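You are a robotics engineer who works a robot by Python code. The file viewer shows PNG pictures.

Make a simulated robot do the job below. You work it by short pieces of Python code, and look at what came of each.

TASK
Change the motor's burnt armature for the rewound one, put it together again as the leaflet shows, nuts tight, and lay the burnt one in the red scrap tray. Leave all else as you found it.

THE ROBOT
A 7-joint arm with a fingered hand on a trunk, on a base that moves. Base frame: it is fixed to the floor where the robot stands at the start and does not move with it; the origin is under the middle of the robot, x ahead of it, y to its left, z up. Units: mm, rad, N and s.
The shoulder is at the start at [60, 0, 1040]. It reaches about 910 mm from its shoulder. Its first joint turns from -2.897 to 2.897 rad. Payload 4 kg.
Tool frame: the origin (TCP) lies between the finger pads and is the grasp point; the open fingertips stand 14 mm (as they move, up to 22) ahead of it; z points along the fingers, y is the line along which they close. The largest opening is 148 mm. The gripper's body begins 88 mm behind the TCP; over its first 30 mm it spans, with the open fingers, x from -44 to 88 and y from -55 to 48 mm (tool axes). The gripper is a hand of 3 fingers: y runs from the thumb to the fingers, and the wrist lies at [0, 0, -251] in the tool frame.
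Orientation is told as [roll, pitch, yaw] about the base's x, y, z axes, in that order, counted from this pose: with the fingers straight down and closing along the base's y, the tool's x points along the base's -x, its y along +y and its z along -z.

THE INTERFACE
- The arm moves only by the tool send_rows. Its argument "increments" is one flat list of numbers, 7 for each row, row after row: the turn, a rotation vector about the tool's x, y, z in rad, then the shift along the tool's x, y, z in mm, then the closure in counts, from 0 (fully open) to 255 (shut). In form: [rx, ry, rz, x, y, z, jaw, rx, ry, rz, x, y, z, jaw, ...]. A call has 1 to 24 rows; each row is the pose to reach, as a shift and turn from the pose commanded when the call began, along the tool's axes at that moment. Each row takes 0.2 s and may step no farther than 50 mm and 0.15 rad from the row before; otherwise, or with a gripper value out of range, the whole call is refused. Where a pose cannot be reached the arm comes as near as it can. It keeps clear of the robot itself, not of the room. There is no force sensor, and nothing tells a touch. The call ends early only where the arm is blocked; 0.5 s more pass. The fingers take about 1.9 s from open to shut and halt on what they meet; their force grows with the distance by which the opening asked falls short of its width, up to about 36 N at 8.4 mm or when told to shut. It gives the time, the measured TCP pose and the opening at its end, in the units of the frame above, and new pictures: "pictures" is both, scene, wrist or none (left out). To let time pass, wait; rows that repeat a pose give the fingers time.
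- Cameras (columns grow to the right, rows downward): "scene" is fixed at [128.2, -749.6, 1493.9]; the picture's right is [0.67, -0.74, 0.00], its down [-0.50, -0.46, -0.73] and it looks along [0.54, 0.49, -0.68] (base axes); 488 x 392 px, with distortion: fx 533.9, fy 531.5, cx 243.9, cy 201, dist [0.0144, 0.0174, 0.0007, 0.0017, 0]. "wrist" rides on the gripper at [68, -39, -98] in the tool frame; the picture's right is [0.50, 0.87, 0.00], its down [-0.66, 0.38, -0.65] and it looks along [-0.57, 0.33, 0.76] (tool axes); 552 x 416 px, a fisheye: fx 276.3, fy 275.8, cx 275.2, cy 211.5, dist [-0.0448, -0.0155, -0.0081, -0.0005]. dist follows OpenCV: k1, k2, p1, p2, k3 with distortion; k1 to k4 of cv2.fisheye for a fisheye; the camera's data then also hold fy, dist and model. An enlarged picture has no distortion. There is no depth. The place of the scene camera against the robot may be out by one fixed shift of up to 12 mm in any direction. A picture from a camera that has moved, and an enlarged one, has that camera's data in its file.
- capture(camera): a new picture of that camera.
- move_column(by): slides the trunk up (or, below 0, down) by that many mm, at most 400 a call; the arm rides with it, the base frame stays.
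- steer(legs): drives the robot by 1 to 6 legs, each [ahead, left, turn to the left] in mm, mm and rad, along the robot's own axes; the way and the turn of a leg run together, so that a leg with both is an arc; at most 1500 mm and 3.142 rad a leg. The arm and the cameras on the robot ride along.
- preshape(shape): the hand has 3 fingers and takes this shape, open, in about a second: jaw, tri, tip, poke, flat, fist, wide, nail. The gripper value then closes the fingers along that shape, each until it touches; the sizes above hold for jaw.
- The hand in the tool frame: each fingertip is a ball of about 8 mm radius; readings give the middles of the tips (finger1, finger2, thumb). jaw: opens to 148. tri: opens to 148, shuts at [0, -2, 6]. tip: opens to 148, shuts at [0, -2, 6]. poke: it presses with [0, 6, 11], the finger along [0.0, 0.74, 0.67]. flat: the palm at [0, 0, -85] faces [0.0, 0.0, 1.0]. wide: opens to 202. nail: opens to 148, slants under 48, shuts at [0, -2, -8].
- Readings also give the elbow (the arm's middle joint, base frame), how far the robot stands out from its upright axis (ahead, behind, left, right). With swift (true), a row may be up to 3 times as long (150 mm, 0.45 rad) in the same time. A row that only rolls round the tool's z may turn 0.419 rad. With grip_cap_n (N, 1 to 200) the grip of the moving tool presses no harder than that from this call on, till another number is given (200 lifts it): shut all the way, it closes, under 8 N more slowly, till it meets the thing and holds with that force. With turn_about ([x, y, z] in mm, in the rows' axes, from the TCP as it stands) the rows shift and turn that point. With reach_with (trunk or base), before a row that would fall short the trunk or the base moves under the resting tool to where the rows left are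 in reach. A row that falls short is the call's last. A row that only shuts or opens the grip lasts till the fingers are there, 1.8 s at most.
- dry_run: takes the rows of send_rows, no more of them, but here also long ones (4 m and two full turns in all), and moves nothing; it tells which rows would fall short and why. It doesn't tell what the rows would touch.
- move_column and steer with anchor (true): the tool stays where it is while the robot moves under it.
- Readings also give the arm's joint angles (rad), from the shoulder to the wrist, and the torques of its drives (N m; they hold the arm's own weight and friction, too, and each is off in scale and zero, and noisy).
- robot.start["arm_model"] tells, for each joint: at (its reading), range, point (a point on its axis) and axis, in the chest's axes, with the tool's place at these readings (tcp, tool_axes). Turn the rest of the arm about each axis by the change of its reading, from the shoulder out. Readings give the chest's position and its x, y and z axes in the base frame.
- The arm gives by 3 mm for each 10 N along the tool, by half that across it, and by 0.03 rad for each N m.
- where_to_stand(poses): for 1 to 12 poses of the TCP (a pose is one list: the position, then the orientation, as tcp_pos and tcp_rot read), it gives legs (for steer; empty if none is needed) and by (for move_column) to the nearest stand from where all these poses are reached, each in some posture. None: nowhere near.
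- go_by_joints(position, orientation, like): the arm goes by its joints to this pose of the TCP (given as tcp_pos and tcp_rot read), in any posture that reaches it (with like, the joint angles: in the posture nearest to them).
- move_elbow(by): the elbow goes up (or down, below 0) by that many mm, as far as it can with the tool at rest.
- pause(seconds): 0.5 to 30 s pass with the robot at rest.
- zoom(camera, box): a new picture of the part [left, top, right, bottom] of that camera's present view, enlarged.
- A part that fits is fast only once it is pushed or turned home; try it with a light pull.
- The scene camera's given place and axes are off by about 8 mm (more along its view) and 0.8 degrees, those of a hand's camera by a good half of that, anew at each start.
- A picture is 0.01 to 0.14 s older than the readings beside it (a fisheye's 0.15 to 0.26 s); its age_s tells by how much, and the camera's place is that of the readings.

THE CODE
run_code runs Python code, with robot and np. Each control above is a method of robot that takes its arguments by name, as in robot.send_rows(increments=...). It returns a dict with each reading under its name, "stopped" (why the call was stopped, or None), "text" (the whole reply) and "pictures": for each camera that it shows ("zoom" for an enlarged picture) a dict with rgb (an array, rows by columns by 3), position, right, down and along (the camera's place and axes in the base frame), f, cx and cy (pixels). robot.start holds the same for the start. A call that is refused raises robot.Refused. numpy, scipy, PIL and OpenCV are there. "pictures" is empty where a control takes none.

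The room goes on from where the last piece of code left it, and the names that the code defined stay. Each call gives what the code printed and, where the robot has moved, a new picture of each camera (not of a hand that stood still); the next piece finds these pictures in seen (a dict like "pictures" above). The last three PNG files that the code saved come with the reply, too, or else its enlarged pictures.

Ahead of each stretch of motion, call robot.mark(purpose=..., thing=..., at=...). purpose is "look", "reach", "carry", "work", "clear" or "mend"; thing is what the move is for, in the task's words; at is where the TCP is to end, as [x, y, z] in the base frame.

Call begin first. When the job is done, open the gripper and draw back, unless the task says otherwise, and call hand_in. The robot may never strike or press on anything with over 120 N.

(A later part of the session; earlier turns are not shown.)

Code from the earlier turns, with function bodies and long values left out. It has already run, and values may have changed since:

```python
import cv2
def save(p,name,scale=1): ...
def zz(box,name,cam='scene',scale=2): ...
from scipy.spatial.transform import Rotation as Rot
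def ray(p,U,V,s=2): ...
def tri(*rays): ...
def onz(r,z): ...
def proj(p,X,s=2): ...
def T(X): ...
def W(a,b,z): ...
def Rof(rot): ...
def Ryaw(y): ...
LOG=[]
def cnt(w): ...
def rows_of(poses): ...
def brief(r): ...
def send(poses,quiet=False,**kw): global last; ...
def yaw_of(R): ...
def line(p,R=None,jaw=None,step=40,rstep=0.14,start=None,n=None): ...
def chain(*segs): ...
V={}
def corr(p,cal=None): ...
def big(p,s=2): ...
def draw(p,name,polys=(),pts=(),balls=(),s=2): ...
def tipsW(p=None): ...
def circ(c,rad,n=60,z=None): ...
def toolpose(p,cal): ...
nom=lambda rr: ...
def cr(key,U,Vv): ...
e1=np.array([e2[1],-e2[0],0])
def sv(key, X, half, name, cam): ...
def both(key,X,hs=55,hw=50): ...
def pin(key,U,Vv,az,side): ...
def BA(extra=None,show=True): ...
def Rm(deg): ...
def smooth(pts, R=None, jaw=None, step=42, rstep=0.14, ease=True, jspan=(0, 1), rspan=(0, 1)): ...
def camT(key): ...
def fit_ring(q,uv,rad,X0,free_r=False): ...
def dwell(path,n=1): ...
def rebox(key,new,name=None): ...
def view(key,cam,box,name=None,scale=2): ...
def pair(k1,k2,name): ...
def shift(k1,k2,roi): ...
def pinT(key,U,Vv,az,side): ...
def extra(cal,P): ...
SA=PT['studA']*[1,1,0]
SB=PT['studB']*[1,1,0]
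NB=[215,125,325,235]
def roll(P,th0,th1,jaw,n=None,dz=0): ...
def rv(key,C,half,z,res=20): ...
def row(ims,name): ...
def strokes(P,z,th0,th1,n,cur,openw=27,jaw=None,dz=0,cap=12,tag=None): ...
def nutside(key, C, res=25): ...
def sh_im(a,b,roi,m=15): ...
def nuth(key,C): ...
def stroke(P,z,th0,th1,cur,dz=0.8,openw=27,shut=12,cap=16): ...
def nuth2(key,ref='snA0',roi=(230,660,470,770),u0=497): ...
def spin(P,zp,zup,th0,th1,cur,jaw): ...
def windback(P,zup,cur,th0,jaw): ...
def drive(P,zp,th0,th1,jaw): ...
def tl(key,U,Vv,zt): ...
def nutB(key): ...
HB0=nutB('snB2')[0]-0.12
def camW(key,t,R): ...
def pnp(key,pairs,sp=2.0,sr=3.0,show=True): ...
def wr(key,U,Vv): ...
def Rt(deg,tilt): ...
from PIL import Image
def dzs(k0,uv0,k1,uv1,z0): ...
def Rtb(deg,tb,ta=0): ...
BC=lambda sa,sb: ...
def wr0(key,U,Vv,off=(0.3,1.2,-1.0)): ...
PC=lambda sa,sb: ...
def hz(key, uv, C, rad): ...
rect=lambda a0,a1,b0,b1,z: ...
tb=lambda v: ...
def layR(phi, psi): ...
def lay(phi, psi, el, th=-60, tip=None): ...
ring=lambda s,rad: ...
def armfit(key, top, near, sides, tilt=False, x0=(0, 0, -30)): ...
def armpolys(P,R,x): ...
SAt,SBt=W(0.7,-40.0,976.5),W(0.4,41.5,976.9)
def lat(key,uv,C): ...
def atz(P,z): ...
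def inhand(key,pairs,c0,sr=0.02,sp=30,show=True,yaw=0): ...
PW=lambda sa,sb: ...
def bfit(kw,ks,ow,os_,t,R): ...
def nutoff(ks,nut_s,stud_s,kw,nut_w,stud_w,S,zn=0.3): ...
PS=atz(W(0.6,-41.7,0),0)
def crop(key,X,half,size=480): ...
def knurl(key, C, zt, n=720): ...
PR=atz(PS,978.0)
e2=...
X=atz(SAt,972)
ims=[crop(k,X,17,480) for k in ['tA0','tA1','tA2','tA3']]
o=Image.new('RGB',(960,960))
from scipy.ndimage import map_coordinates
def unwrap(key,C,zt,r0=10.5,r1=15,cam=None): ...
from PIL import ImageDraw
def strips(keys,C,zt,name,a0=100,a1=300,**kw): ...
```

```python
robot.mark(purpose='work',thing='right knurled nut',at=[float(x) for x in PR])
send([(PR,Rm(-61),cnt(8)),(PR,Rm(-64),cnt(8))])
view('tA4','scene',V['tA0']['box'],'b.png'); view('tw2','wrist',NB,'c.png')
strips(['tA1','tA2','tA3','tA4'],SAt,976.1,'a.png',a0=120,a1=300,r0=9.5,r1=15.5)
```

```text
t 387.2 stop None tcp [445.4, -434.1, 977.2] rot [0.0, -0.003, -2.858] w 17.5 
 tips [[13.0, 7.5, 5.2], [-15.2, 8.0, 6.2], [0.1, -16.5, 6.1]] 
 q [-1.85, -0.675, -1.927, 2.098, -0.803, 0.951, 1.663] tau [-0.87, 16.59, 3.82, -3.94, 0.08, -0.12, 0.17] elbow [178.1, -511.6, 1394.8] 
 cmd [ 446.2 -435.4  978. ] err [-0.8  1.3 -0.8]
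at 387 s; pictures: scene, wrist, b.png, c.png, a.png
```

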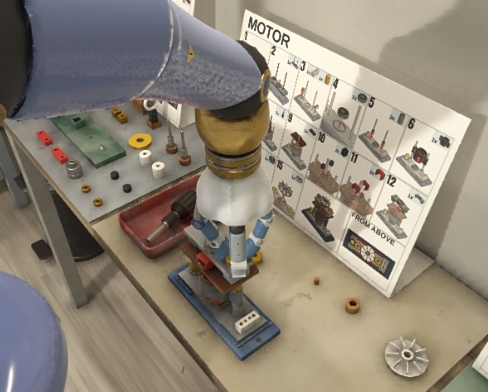

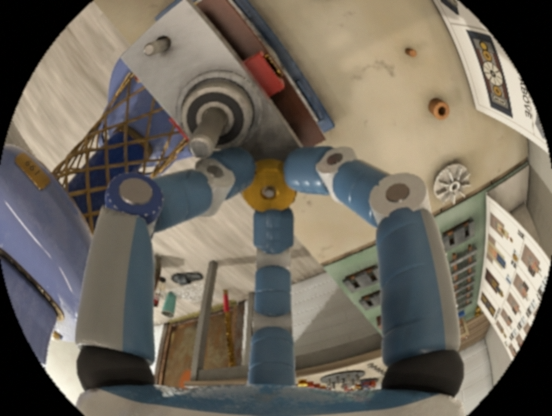

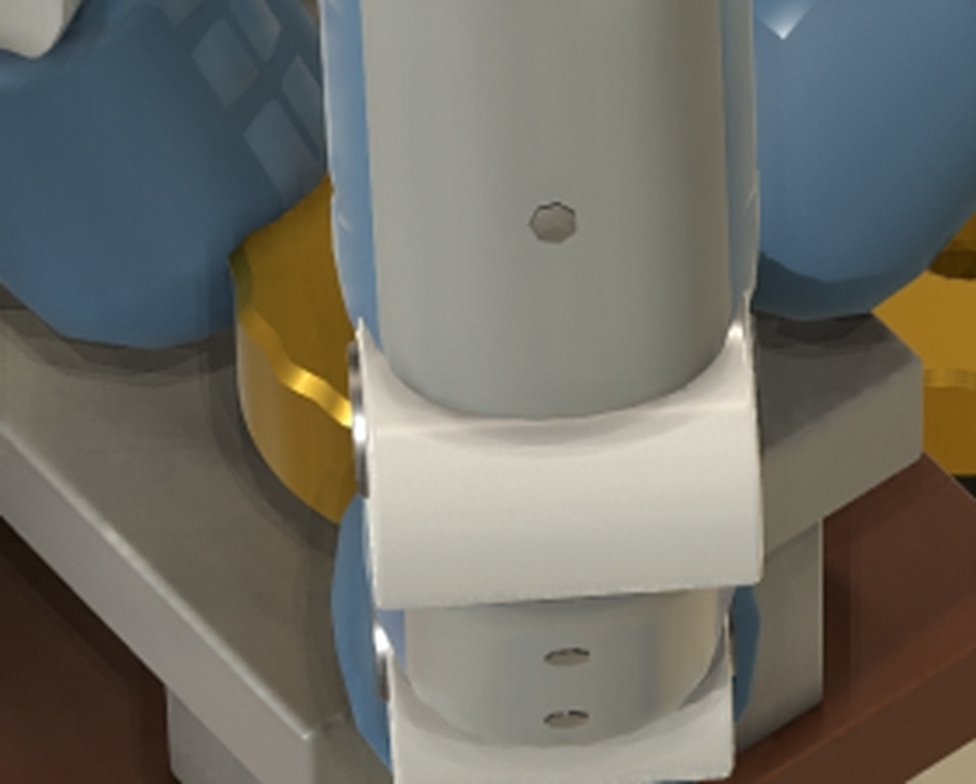

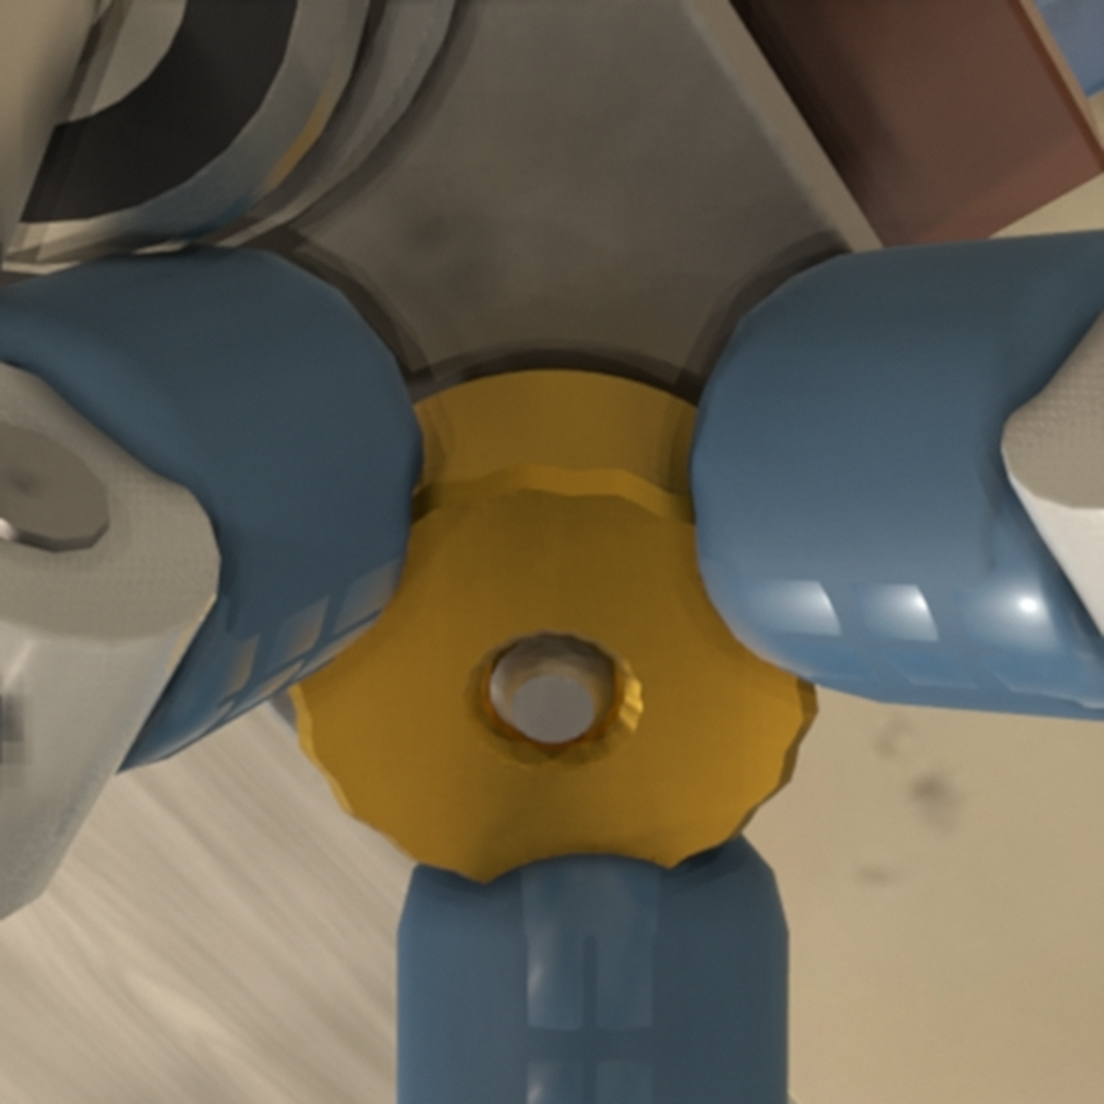

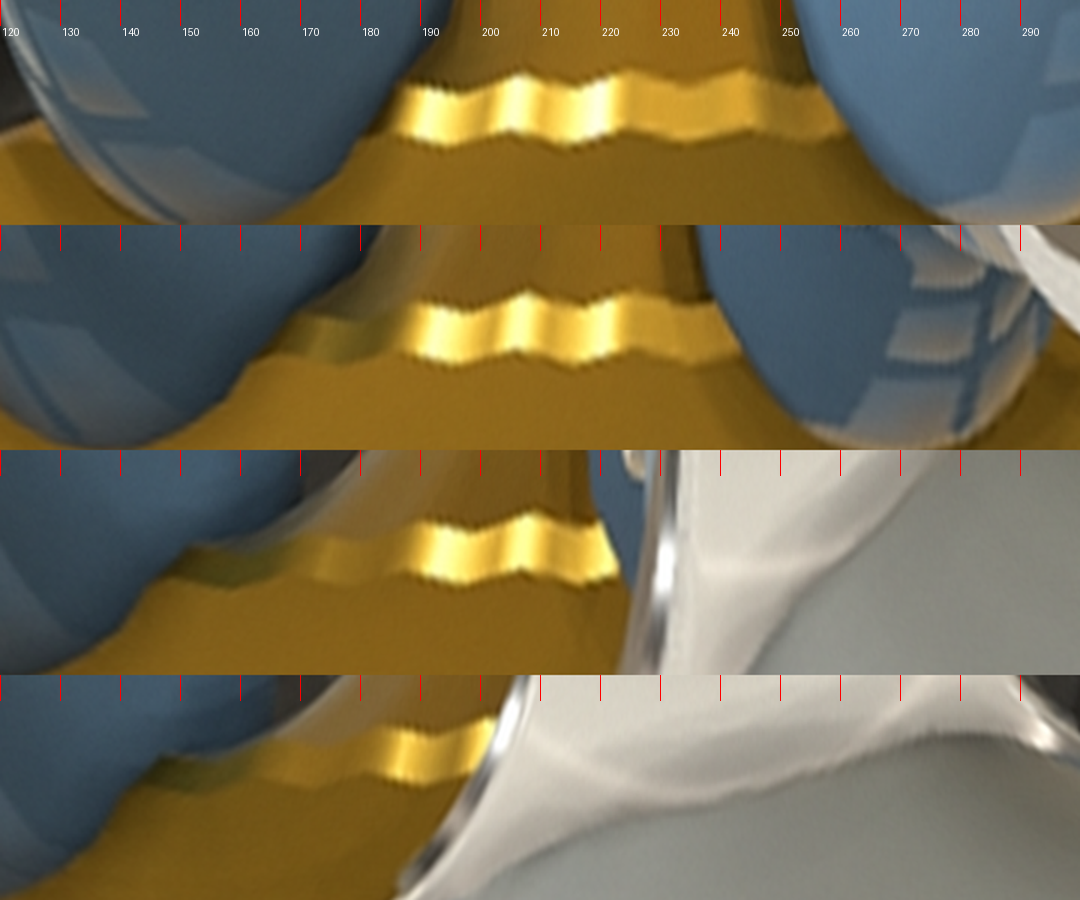

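```python
robot.mark(purpose='work',thing='right knurled nut',at=[float(x) for x in PR])
def rimback(P,cur,th0,wo=28,wc=8,cap=25):
    path=[(P,Rm(cur),cnt(wo))]+roll(P,cur,th0,cnt(wo))+[(P,Rm(th0),cnt(wc))]
    return send(path,quiet=True,grip_cap_n=cap)
def rimturn(P,th0,th1,wc=8):
    r=send(roll(P,th0,th1,cnt(wc),n=int(np.ceil(abs(th1-th0)/15))),quiet=True); print('th',th1,'rot',r['tcp_rot'],'w',r['grip_width'],'tau7',r['joint torques'][-1],r['fingertips']); return r
def wstrip(keys,name):
    o=Image.new('RGB',(1104,260*len(keys)))
    for i,k in enumerate(keys): o.paste(big(V[k]).crop((276,400,828,530)).resize((1104,260),Image.BICUBIC),(0,260*i))
    o.save(name)
rimback(PR,-64,-5)
view('tA5','scene',V['tA0']['box']); view('tw5','wrist',NB)
rimturn(PR,-5,-32)
view('tA6','scene',V['tA0']['box']); view('tw6','wrist',NB)
rimturn(PR,-32,-59)
view('tA7','scene',V['tA0']['box']); view('tw7','wrist',NB,'c.png')
strips(['tA4','tA5','tA6','tA7'],SAt,976.1,'a.png',a0=120,a1=300,r0=9.5,r1=15.5)
wstrip(['tw5','tw6','tw7'],'b.png')
```

```text
th -32 rot [0.004, 0.0, -2.296] w 19.9 tau7 0.04 [[15.2, 2.6, 5.3], [-10.8, 12.4, 5.4], [0.0, -17.9, 4.7]]
th -59 rot [0.002, -0.001, -2.765] w 20.9 tau7 0.24 [[13.1, 5.9, 4.6], [-13.8, 10.7, 5.1], [-0.4, -17.0, 5.0]]
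at 393 s; pictures: scene, wrist, c.png, a.png, b.png
```

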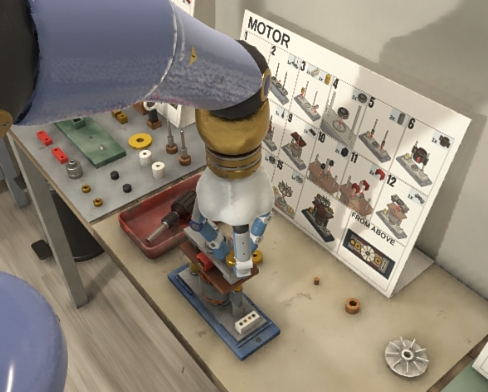

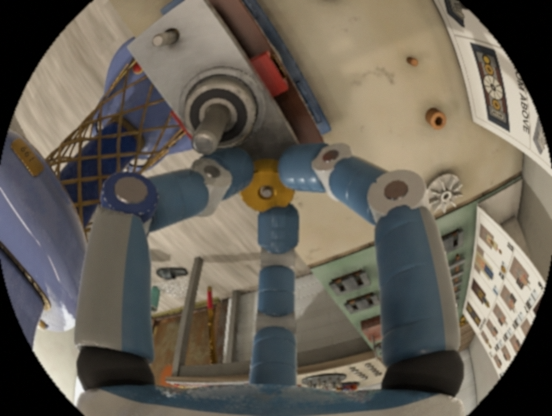

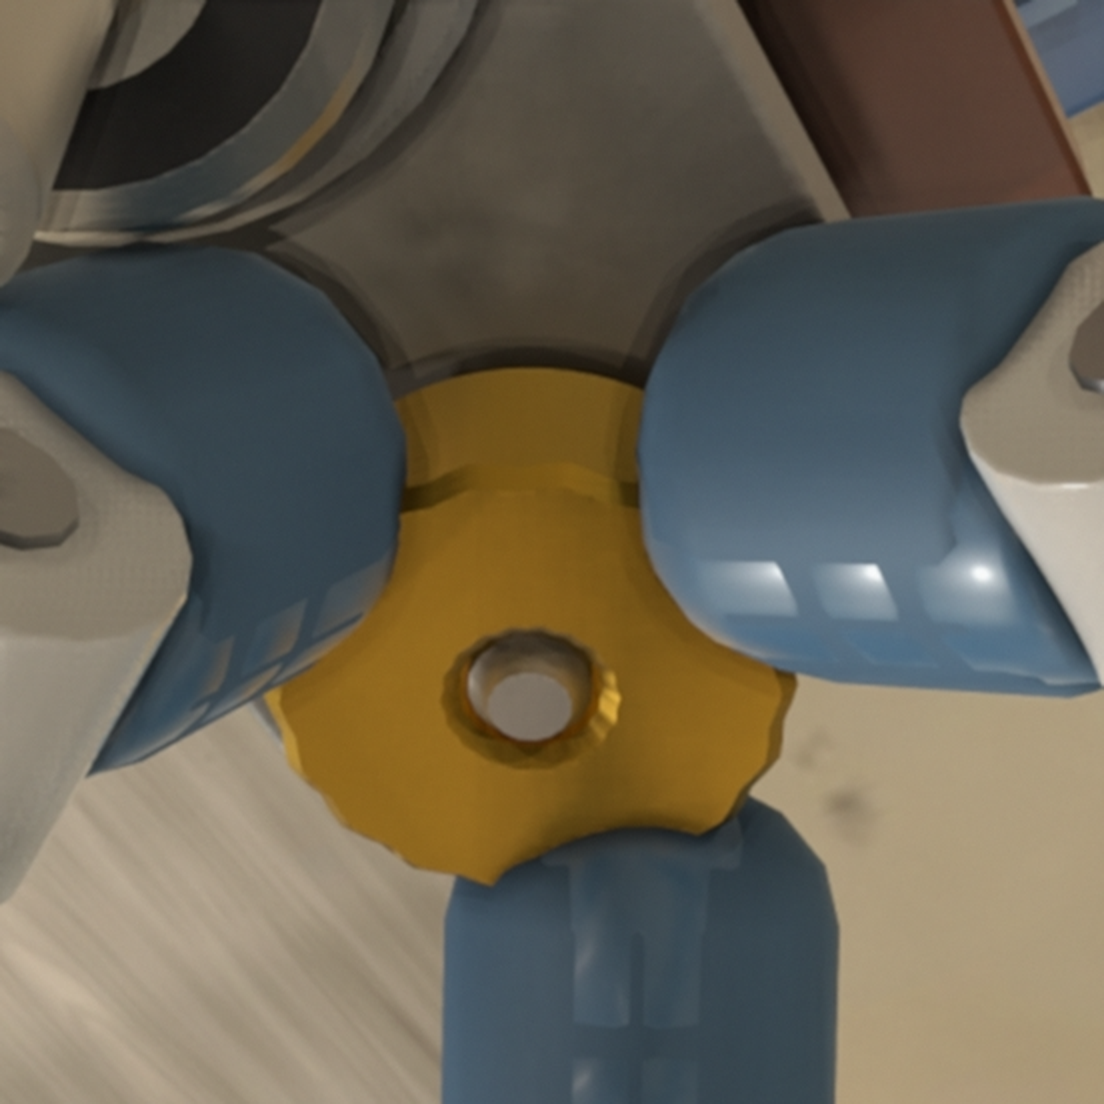

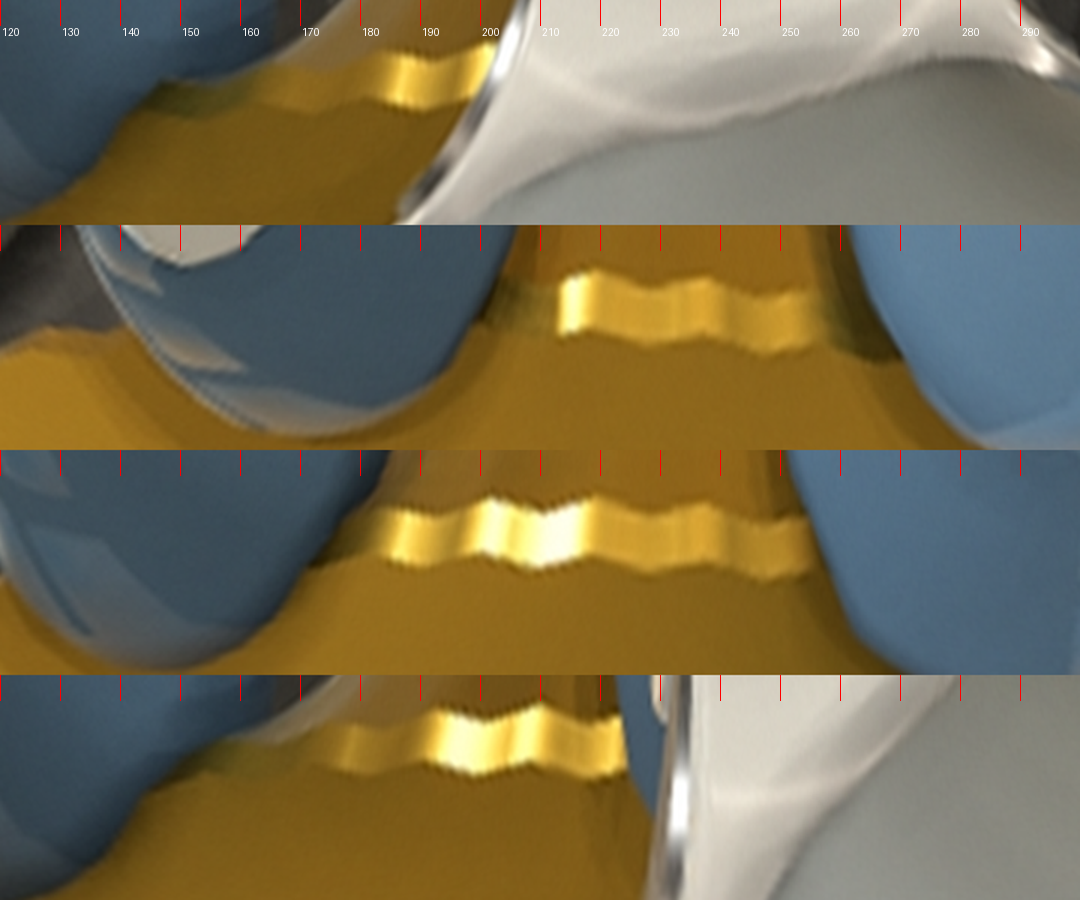

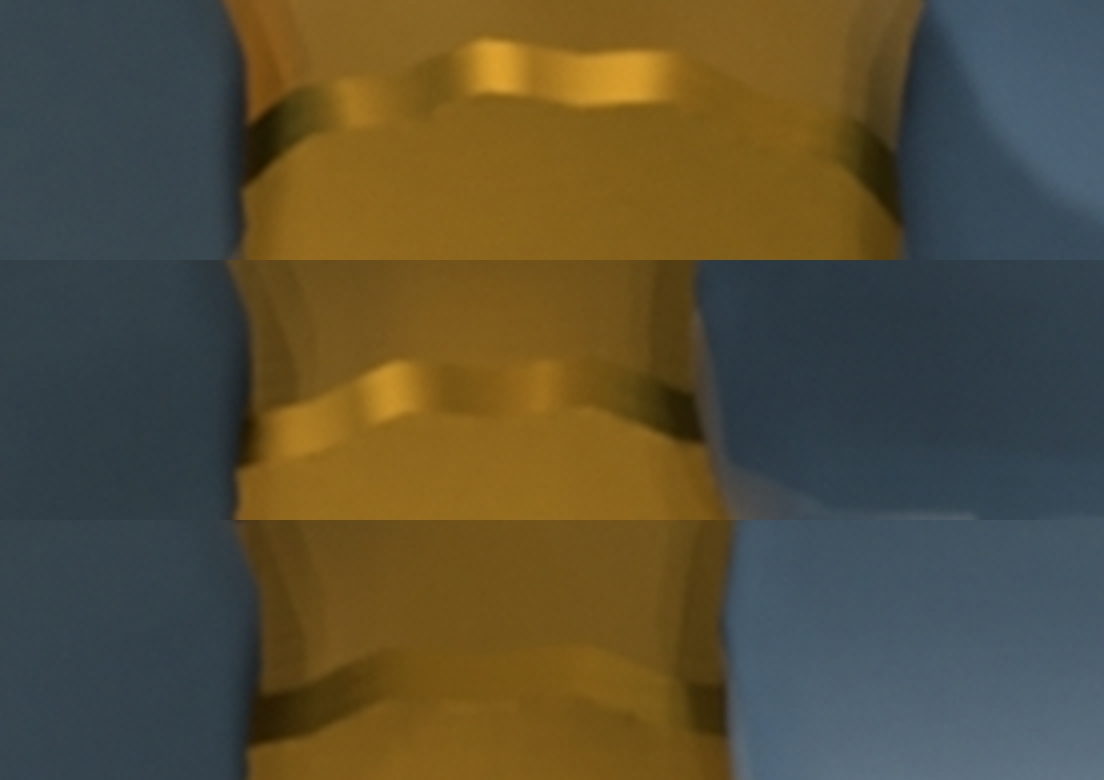

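```python
sv('sx1',W(0,0,900),110,'a.png','scene')
print([k for k in V if k.startswith('snA') or k.startswith('snB') or k.startswith('wnA') or k.startswith('wnB')])
print(list(V.keys())[:120])
```

```text
['snA0', 'snA1', 'snA2', 'snA3', 'snA4', 'snA5', 'snA6', 'snA7', 'snA8', 'snA9', 'snB0', 'snB1', 'snB2', 'snB3', 'snB4']
['w1a', 'w1b', 's1', 'w2a', 'w2b', 's2', 'w3a', 's3', 'pm', 'pb', 'pt', 'pr', 'pw', 's3f', 'w3f', 's3g', 's3m', 'w3m', 's4', 'w4', 's5', 'w5', 's5b', 'w5n', 's6', 'w6', 'w6r', 'w7r', 's7', 'w8r', 's8', 's8b', 'w8b', 'w9r', 's9b', 'w10', 's10', 's11', 'w11', 's12', 'w12', 's13', 'w13', 's14', 'w14', 's15', 'w15', 'wst', 's16', 'w16', 's17', 'w17', 'wn0', 'wn1', 's18', 'wn2', 's19', 'wn3', 's20', 's21', 'w21', 's22', 's23', 'snA0', 'snA1', 's24', 'snA2', 'snA3', 'wn4', 'wn5', 'snA4', 'snA5', 'wn6', 'snA6', 'w25', 'snA7', 's25', 'w26', 'snA8', 'snA9', 's26', 'w27', 'wn7', 'wn8', 's28', 'wn9', 's29', 'wn10', 's30', 'snB0', 'wn11', 'wn12', 'wn13', 'snB1', 'snB2', 'snB3', 'snB4', 'wn14', 'wn15', 'wn16', 's31', 's32', 'w32', 's33', 'w33', 's34', 's35', 'w35', 'w36', 'w37', 's37', 'w38', 's38', 'w39', 's39', 'sg1', 'wg1', 'sg2', 'wg2', 'sg3']
at 393 s; pictures: a.png
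```

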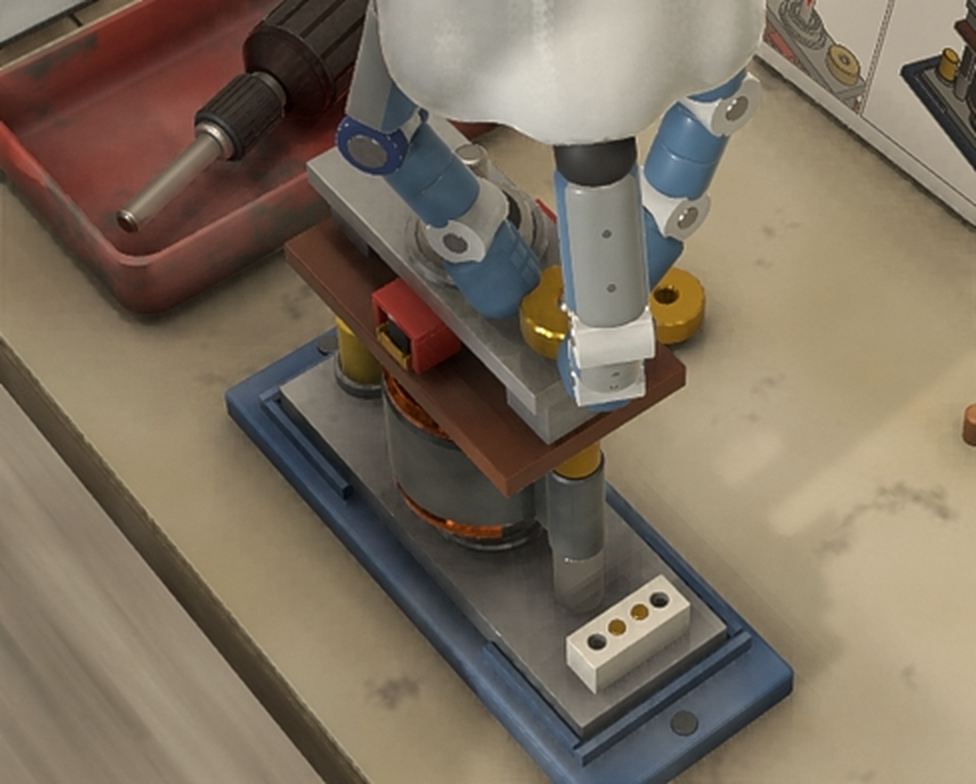

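```python
def cropc(key,X,half,size=480): return crop(key,X,half,size)
o=Image.new('RGB',(1440,960))
for i,(k,X) in enumerate([('snA0',atz(SA,974)),('snA1',atz(SA,974)),('snA2',atz(SA,974)),('tA0',atz(SAt,974)),('tA5',atz(SAt,974)),('tA6',atz(SAt,974))]):
    o.paste(crop(k,X,14,480),((i%3)*480,(i//3)*480))
o.save('a.png')
o=Image.new('RGB',(1440,960))
for i,k in enumerate(['wn0','wn1','wn2','tw0','tw5','tw6']):
    o.paste(big(V[k]).resize((480,480),Image.BICUBIC),((i%3)*480,(i//3)*480))
o.save('b.png')
# the strokes with which the nut had been loosened
t0=V['snA0']['stop']; t1=V['snA4']['stop']
for L in LOG:
    if t0-2<=L[3]['clock']<=t1+1: 
        th=np.degrees(Rot.from_matrix(L[1]@Rm(0).T).as_rotvec()[2]); print(L[3]['clock'],T(L[0]),round(th),round(L[2]),L[3]['grip_width'],L[3]['joint torques'][-1],L[3]['fingertips'])
print([(k,V[k]['stop']) for k in ['snA0','snA1','snA2','snA3','snA4','wn0','wn1','wn2','wn3','wn4','wn5']])
```

```text
47.2 [ -0.6 -40.7 994. ] -22 255 0.1 0.09 [[6.3, 4.4, 7.8], [-5.7, 4.1, 6.3], [0.3, -6.0, 5.9]]
47.7 [ -0.6 -40.7 991.5] -22 255 0.1 0.08 [[5.8, 3.9, 6.5], [-5.9, 2.8, 6.0], [0.3, -6.0, 5.9]]
48.3 [ -0.6 -40.7 989.5] -22 255 0.1 0.1 [[5.8, 3.9, 6.5], [-5.9, 2.8, 6.0], [0.3, -6.0, 5.9]]
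48.8 [ -0.6 -40.7 987. ] -22 255 0.1 0.06 [[5.8, 3.9, 6.5], [-5.9, 2.8, 6.0], [0.3, -6.0, 5.9]]
50.8 [ -0.6 -40.7 987. ] 98 255 0.1 -0.01 [[4.6, 4.0, 5.6], [-5.9, 2.8, 6.0], [0.3, -6.0, 5.9]]
51.6 [ -0.6 -40.7 987. ] 128 255 0.1 0.1 [[4.6, 4.0, 5.6], [-5.9, 2.8, 6.0], [0.3, -6.0, 5.9]]
52.5 [ -0.6 -40.7 984. ] 158 255 0.1 0.0 [[4.6, 4.0, 5.6], [-5.9, 2.8, 6.0], [0.3, -6.0, 5.9]]
56.5 [ -0.6 -40.7 976.8] -56 234 19.0 0.02 [[14.6, 7.9, 7.0], [-15.5, 7.6, 5.6], [-0.1, -16.7, 5.8]]
57.6 [ -0.6 -40.7 978. ] -6 234 19.3 0.05 [[14.9, 8.5, 6.1], [-15.5, 7.6, 5.6], [-0.7, -16.8, 5.4]]
[('snA0', 48.8), ('snA1', 50.8), ('snA2', 51.6), ('snA3', 52.5), ('snA4', 57.6), ('wn0', 32.4), ('wn1', 292.8), ('wn2', 35.6), ('wn3', 44.5), ('wn4', 56.5), ('wn5', 57.6)]
at 393 s; pictures: a.png, b.png
```

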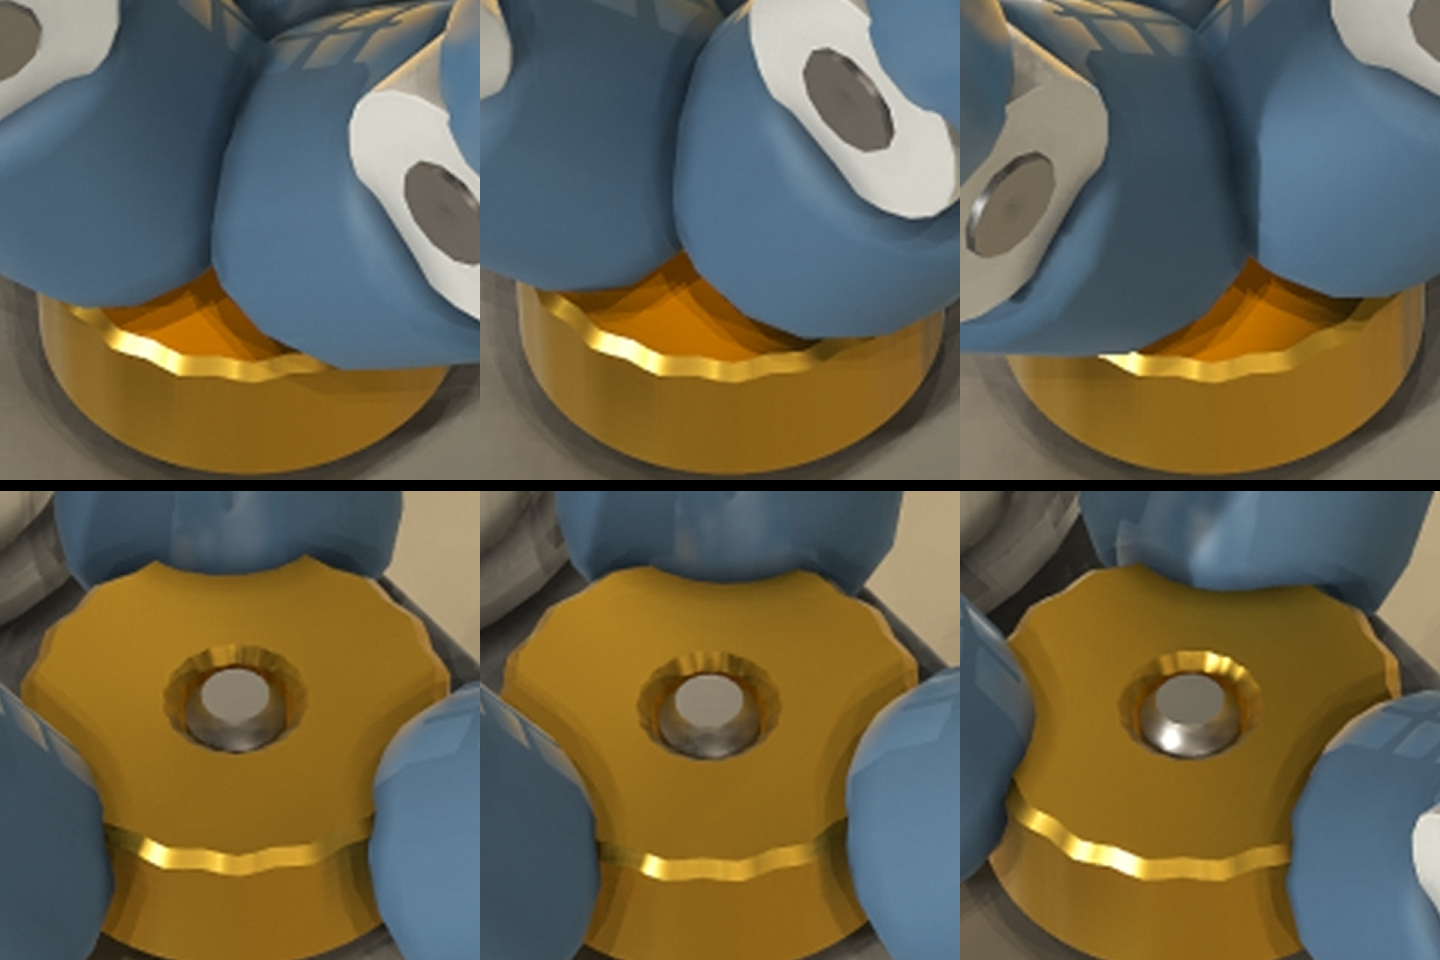

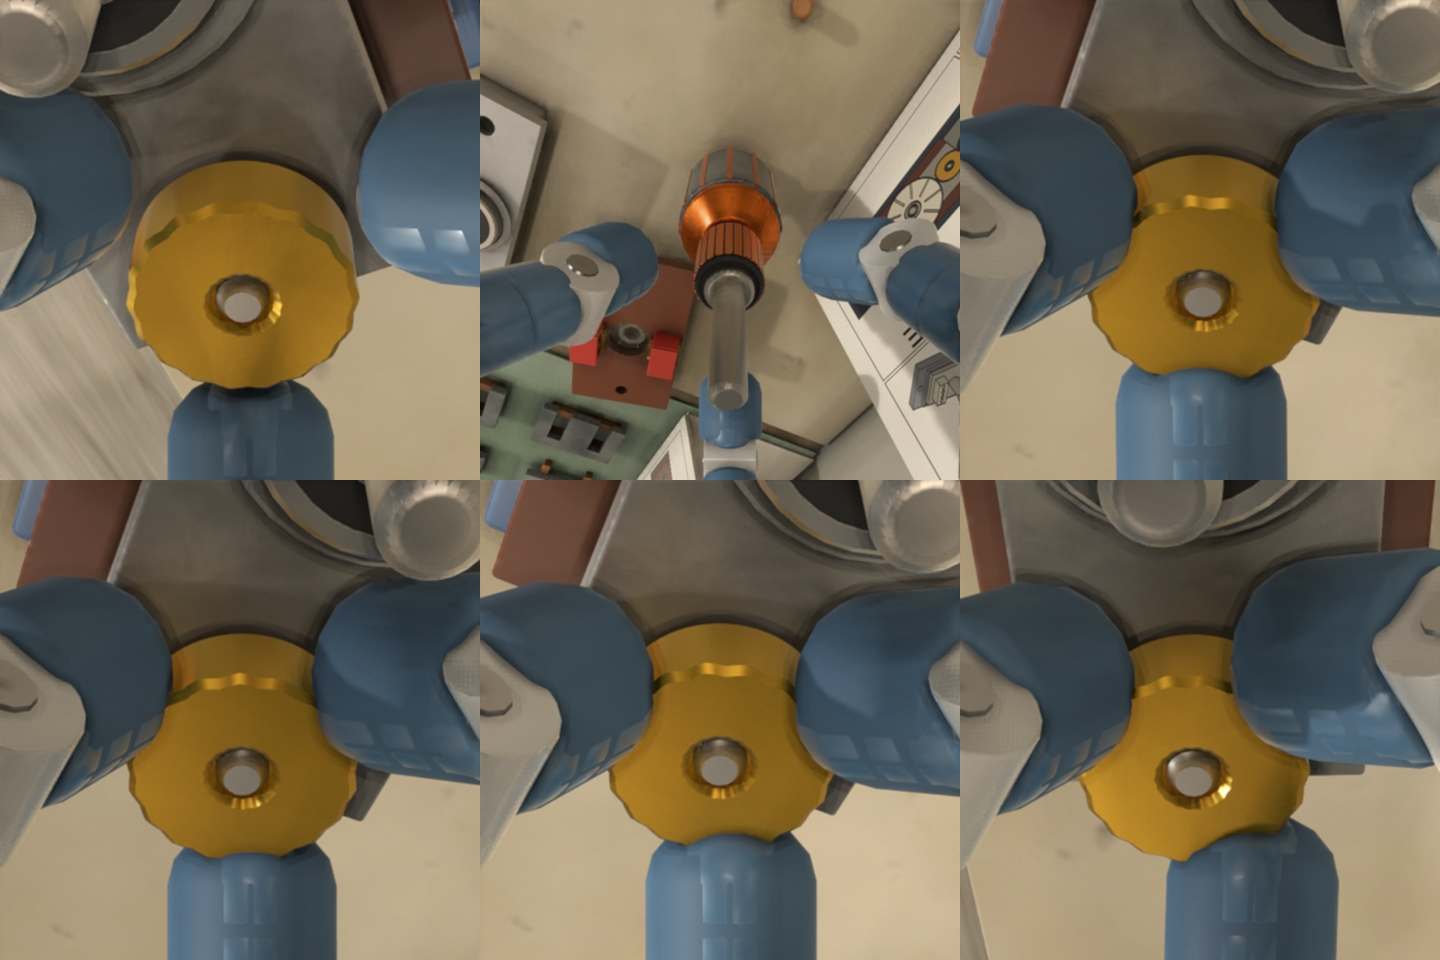

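```python
for L in LOG:
    if 30<=L[3]['clock']<=46 or 57<=L[3]['clock']<=66: 
        th=np.degrees(Rot.from_matrix(L[1]@Rm(0).T).as_rotvec()[2]); print(L[3]['clock'],T(L[0]),round(th),round(L[2]),L[3]['grip_width'],L[3]['joint torques'][-1],L[3]['fingertips'])
robot.mark(purpose='work',thing='right knurled nut',at=[float(x) for x in PR])
rimback(PR,-59,-5)
view('tA8','scene',V['tA0']['box']); view('tw8','wrist',NB)
rimturn(PR,-5,-32)
view('tA9','scene',V['tA0']['box']); view('tw9','wrist',NB)
rimturn(PR,-32,-59)
view('tA10','scene',V['tA0']['box']); view('tw10','wrist',NB,'c.png')
strips(['tA7','tA8','tA9','tA10'],SAt,976.1,'a.png',a0=120,a1=300,r0=9.5,r1=15.5)
wstrip(['tw8','tw9','tw10'],'b.png')
```

```text
31.4 [ -0.3 -40.7 990. ] -52 196 34.4 0.03 [[21.8, 13.0, 6.8], [-23.3, 11.9, 6.1], [0.1, -24.6, 5.8]]
32.4 [ -0.3 -40.7 976.3] -52 200 31.1 0.08 [[19.4, 12.3, 6.1], [-20.9, 12.3, 5.8], [0.5, -23.4, 6.5]]
34.1 [ -0.3 -40.7 976.3] -52 255 20.6 0.05 [[14.0, 8.5, 5.3], [-15.1, 8.8, 4.7], [0.8, -18.0, 5.5]]
35.6 [ -0.3 -40.7 976.3] -7 255 20.7 0.08 [[13.9, 9.3, 5.1], [-15.1, 7.5, 5.0], [0.1, -17.2, 5.2]]
44.5 [ -1.  -40.7 976.5] -4 233 19.6 0.07 [[14.5, 7.6, 5.1], [-15.9, 7.7, 5.8], [0.1, -17.2, 5.2]]
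57.6 [ -0.6 -40.7 978. ] -6 234 19.3 0.05 [[14.9, 8.5, 6.1], [-15.5, 7.6, 5.6], [-0.7, -16.8, 5.4]]
61.3 [ -0.6 -40.7 978. ] -6 234 19.7 0.07 [[14.3, 9.6, 5.2], [-14.3, 8.3, 5.5], [0.4, -17.0, 5.9]]
64.8 [ -0.6 -40.7 978. ] -6 234 20.0 0.05 [[13.8, 7.0, 5.3], [-15.7, 9.1, 5.0], [0.4, -17.0, 5.9]]
th -32 rot [-0.003, -0.001, -2.297] w 25.1 tau7 0.18 [[13.9, 4.3, 3.2], [-10.8, 11.6, 4.2], [-0.1, -18.3, 4.8]]
th -59 rot [-0.001, -0.006, -2.761] w 24.5 tau7 0.28 [[13.0, 5.6, 4.3], [-12.9, 11.2, 4.6], [-0.1, -18.3, 4.8]]
at 398 s; pictures: scene, wrist, c.png, a.png, b.png
```

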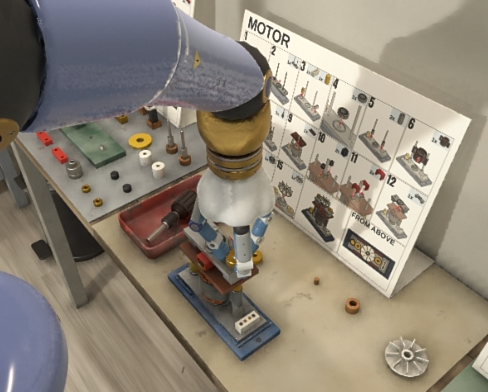

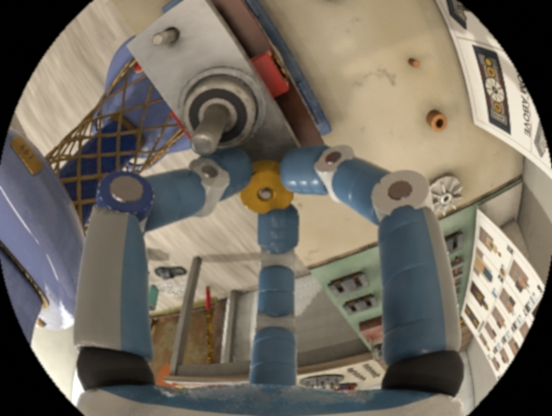

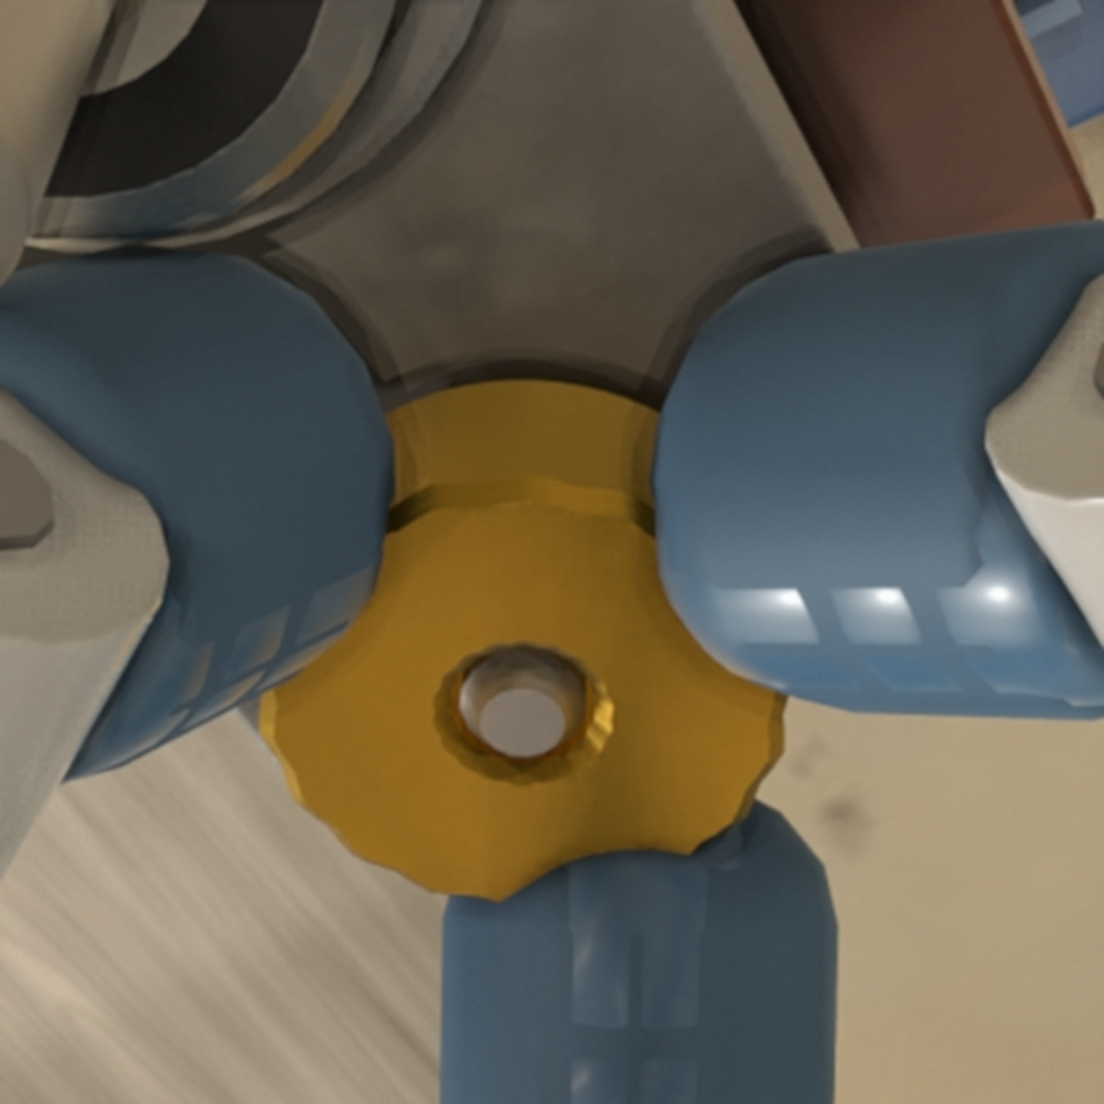

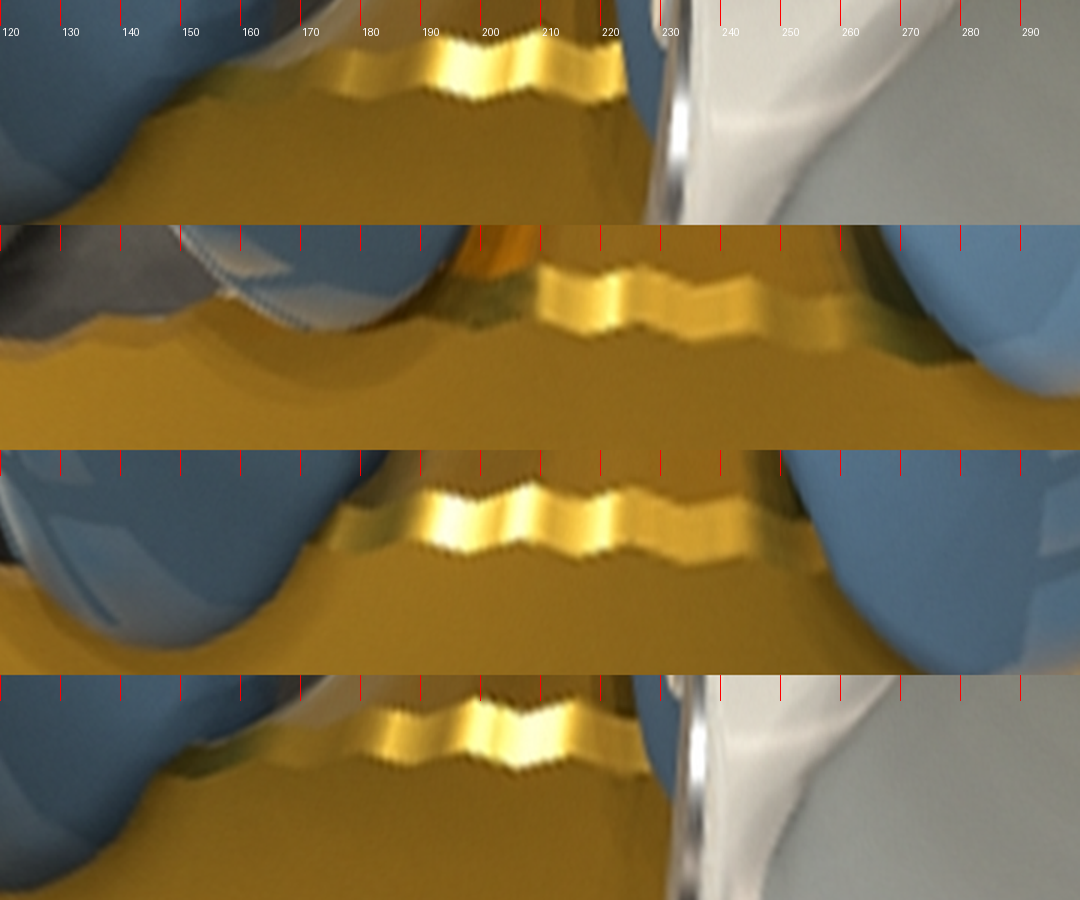

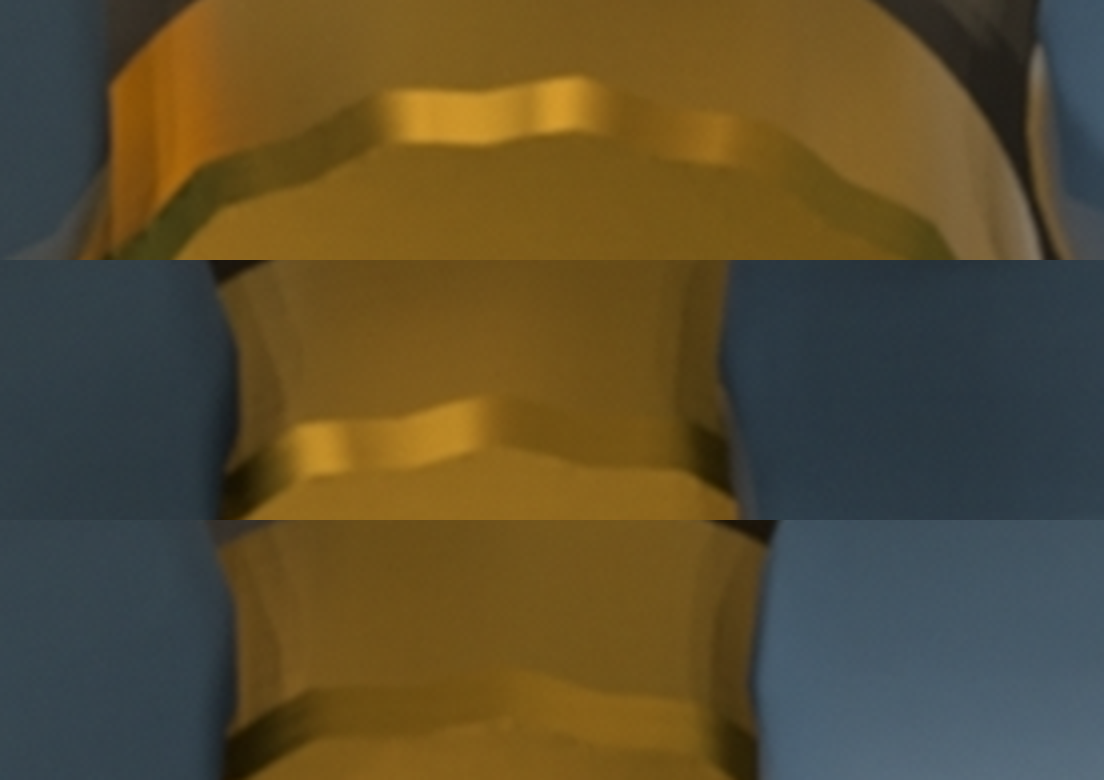

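```python
def holecrop(key,c,half=110,size=330):
    return big(V[key]).crop((c[0]-half,c[1]-half,c[0]+half,c[1]+half)).resize((size,size),Image.BICUBIC)
def findstud(key):
    im=np.array(big(V[key])); hsv=cv2.cvtColor(im,cv2.COLOR_RGB2HSV)
    m=((hsv[:,:,1]<70)&(hsv[:,:,2]>90)).astype(np.uint8); m[:560]=0; m[800:]=0; m[:,:440]=0; m[:,660:]=0
    m=cv2.morphologyEx(m,cv2.MORPH_OPEN,np.ones((15,15),np.uint8))
    n,lab,st,ce=cv2.connectedComponentsWithStats(m)
    if n<2: return None
    i=1+np.argmax(st[1:,4]); return ce[i]
keys=['wn0','wn2','wn3','wn4','wn5','tw0','tw1','tw2','tw5','tw6','tw7','tw8','tw9','tw10']
o=Image.new('RGB',(330*4,330*4)); d=ImageDraw.Draw(o); CS={}
for i,k in enumerate(keys):
    c=findstud(k); CS[k]=c
    if c is None: continue
    o.paste(holecrop(k,(int(c[0]),int(c[1])-10)),((i%4)*330,(i//4)*330)); d.text(((i%4)*330+4,(i//4)*330+4),k,fill=(255,255,255))
o.save('a.png'); print(CS)
t0=V['snB0']['stop']
for L in LOG:
    if t0-6<=L[3]['clock']<=t0+22: 
        th=np.degrees(Rot.from_matrix(L[1]@Rm(0).T).as_rotvec()[2]); print(L[3]['clock'],T(L[0]),round(th),round(L[2]),L[3]['grip_width'],L[3]['joint torques'][-1],L[3]['fingertips'])
print([(k,V[k]['stop']) for k in ['snB0','snB1','snB2','snB3','snB4','wn11','wn12','wn13','wn14']])
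```

```text
{'wn0': array([557. , 706.7]), 'wn2': array([558.3, 694.2]), 'wn3': array([577.7, 689.7]), 'wn4': array([576.1, 673.5]), 'wn5': array([578.9, 671.7]), 'tw0': array([555.8, 690.3]), 'tw1': array([550.4, 706.7]), 'tw2': array([551.6, 708. ]), 'tw5': array([550.7, 667.7]), 'tw6': array([535.6, 693. ]), 'tw7': array([529., 706.]), 'tw8': array([542.2, 688.8]), 'tw9': array([531. , 716.8]), 'tw10': array([521.5, 721.7])}
154.0 [  -0.1  -40.7 1000. ] -140 255 19.2 0.06 [[15.8, 9.1, 5.3], [-15.8, 9.1, 5.6], [-0.8, -17.5, 6.2]]
157.8 [ 92.  -22.  843.5] -60 255 19.3 0.1 [[15.8, 9.1, 5.3], [-15.8, 9.1, 5.6], [-0.8, -17.5, 6.2]]
158.3 [ 92.  -22.  841.5] -60 255 19.3 0.06 [[15.8, 9.1, 5.3], [-15.8, 9.1, 5.6], [-0.8, -17.5, 6.2]]
159.4 [ 92.  -22.  841.5] -60 200 31.1 0.03 [[21.1, 12.2, 5.5], [-20.7, 11.6, 6.6], [-0.3, -23.8, 5.6]]
162.0 [ -0.5  41.  986. ] -112 200 31.5 -0.01 [[21.1, 12.2, 5.5], [-21.4, 12.5, 5.9], [-0.3, -23.8, 5.6]]
163.8 [ -1.1  40.3 976.5] -113 238 21.4 0.03 [[13.4, 8.5, 4.8], [-16.1, 9.2, 5.7], [0.2, -17.6, 5.2]]
165.1 [ -1.1  40.3 976.5] -66 238 21.4 0.07 [[13.4, 8.5, 4.8], [-16.2, 8.3, 6.1], [0.2, -17.6, 5.2]]
167.1 [ -1.1  40.3 995. ] -130 241 7.5 -0.01 [[11.0, 6.7, 5.8], [-9.6, 6.0, 6.5], [0.4, -11.7, 6.1]]
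170.0 [ -1.1  40.3 984.7] 110 241 8.3 0.09 [[10.8, 5.1, 5.6], [-10.2, 7.2, 6.3], [0.4, -11.7, 6.1]]
172.9 [ -1.1  40.3 993. ] -130 241 7.2 0.02 [[10.3, 5.7, 6.1], [-11.2, 6.6, 6.1], [0.4, -11.7, 6.1]]
173.5 [ -0.8  40.3 993. ] -130 235 9.9 0.01 [[12.1, 6.1, 6.2], [-11.8, 7.2, 6.9], [-0.5, -13.9, 6.1]]
176.4 [ -0.8  40.3 983.3] 110 235 10.0 0.0 [[12.3, 8.1, 6.2], [-11.8, 7.2, 6.9], [-0.5, -13.9, 6.1]]
179.4 [ -0.8  40.3 993. ] -130 235 10.1 -0.01 [[11.9, 6.0, 6.3], [-11.8, 7.2, 6.9], [0.1, -12.6, 5.9]]
179.9 [ -0.8  40.3 993. ] -130 233 11.4 0.03 [[12.2, 7.4, 6.3], [-11.8, 7.2, 6.9], [-0.1, -14.3, 5.4]]
[('snB0', 159.4), ('snB1', 165.1), ('snB2', 167.1), ('snB3', 172.9), ('snB4', 214.8), ('wn11', 162.0), ('wn12', 163.8), ('wn13', 165.1), ('wn14', 217.0)]
at 398 s; pictures: a.png
```

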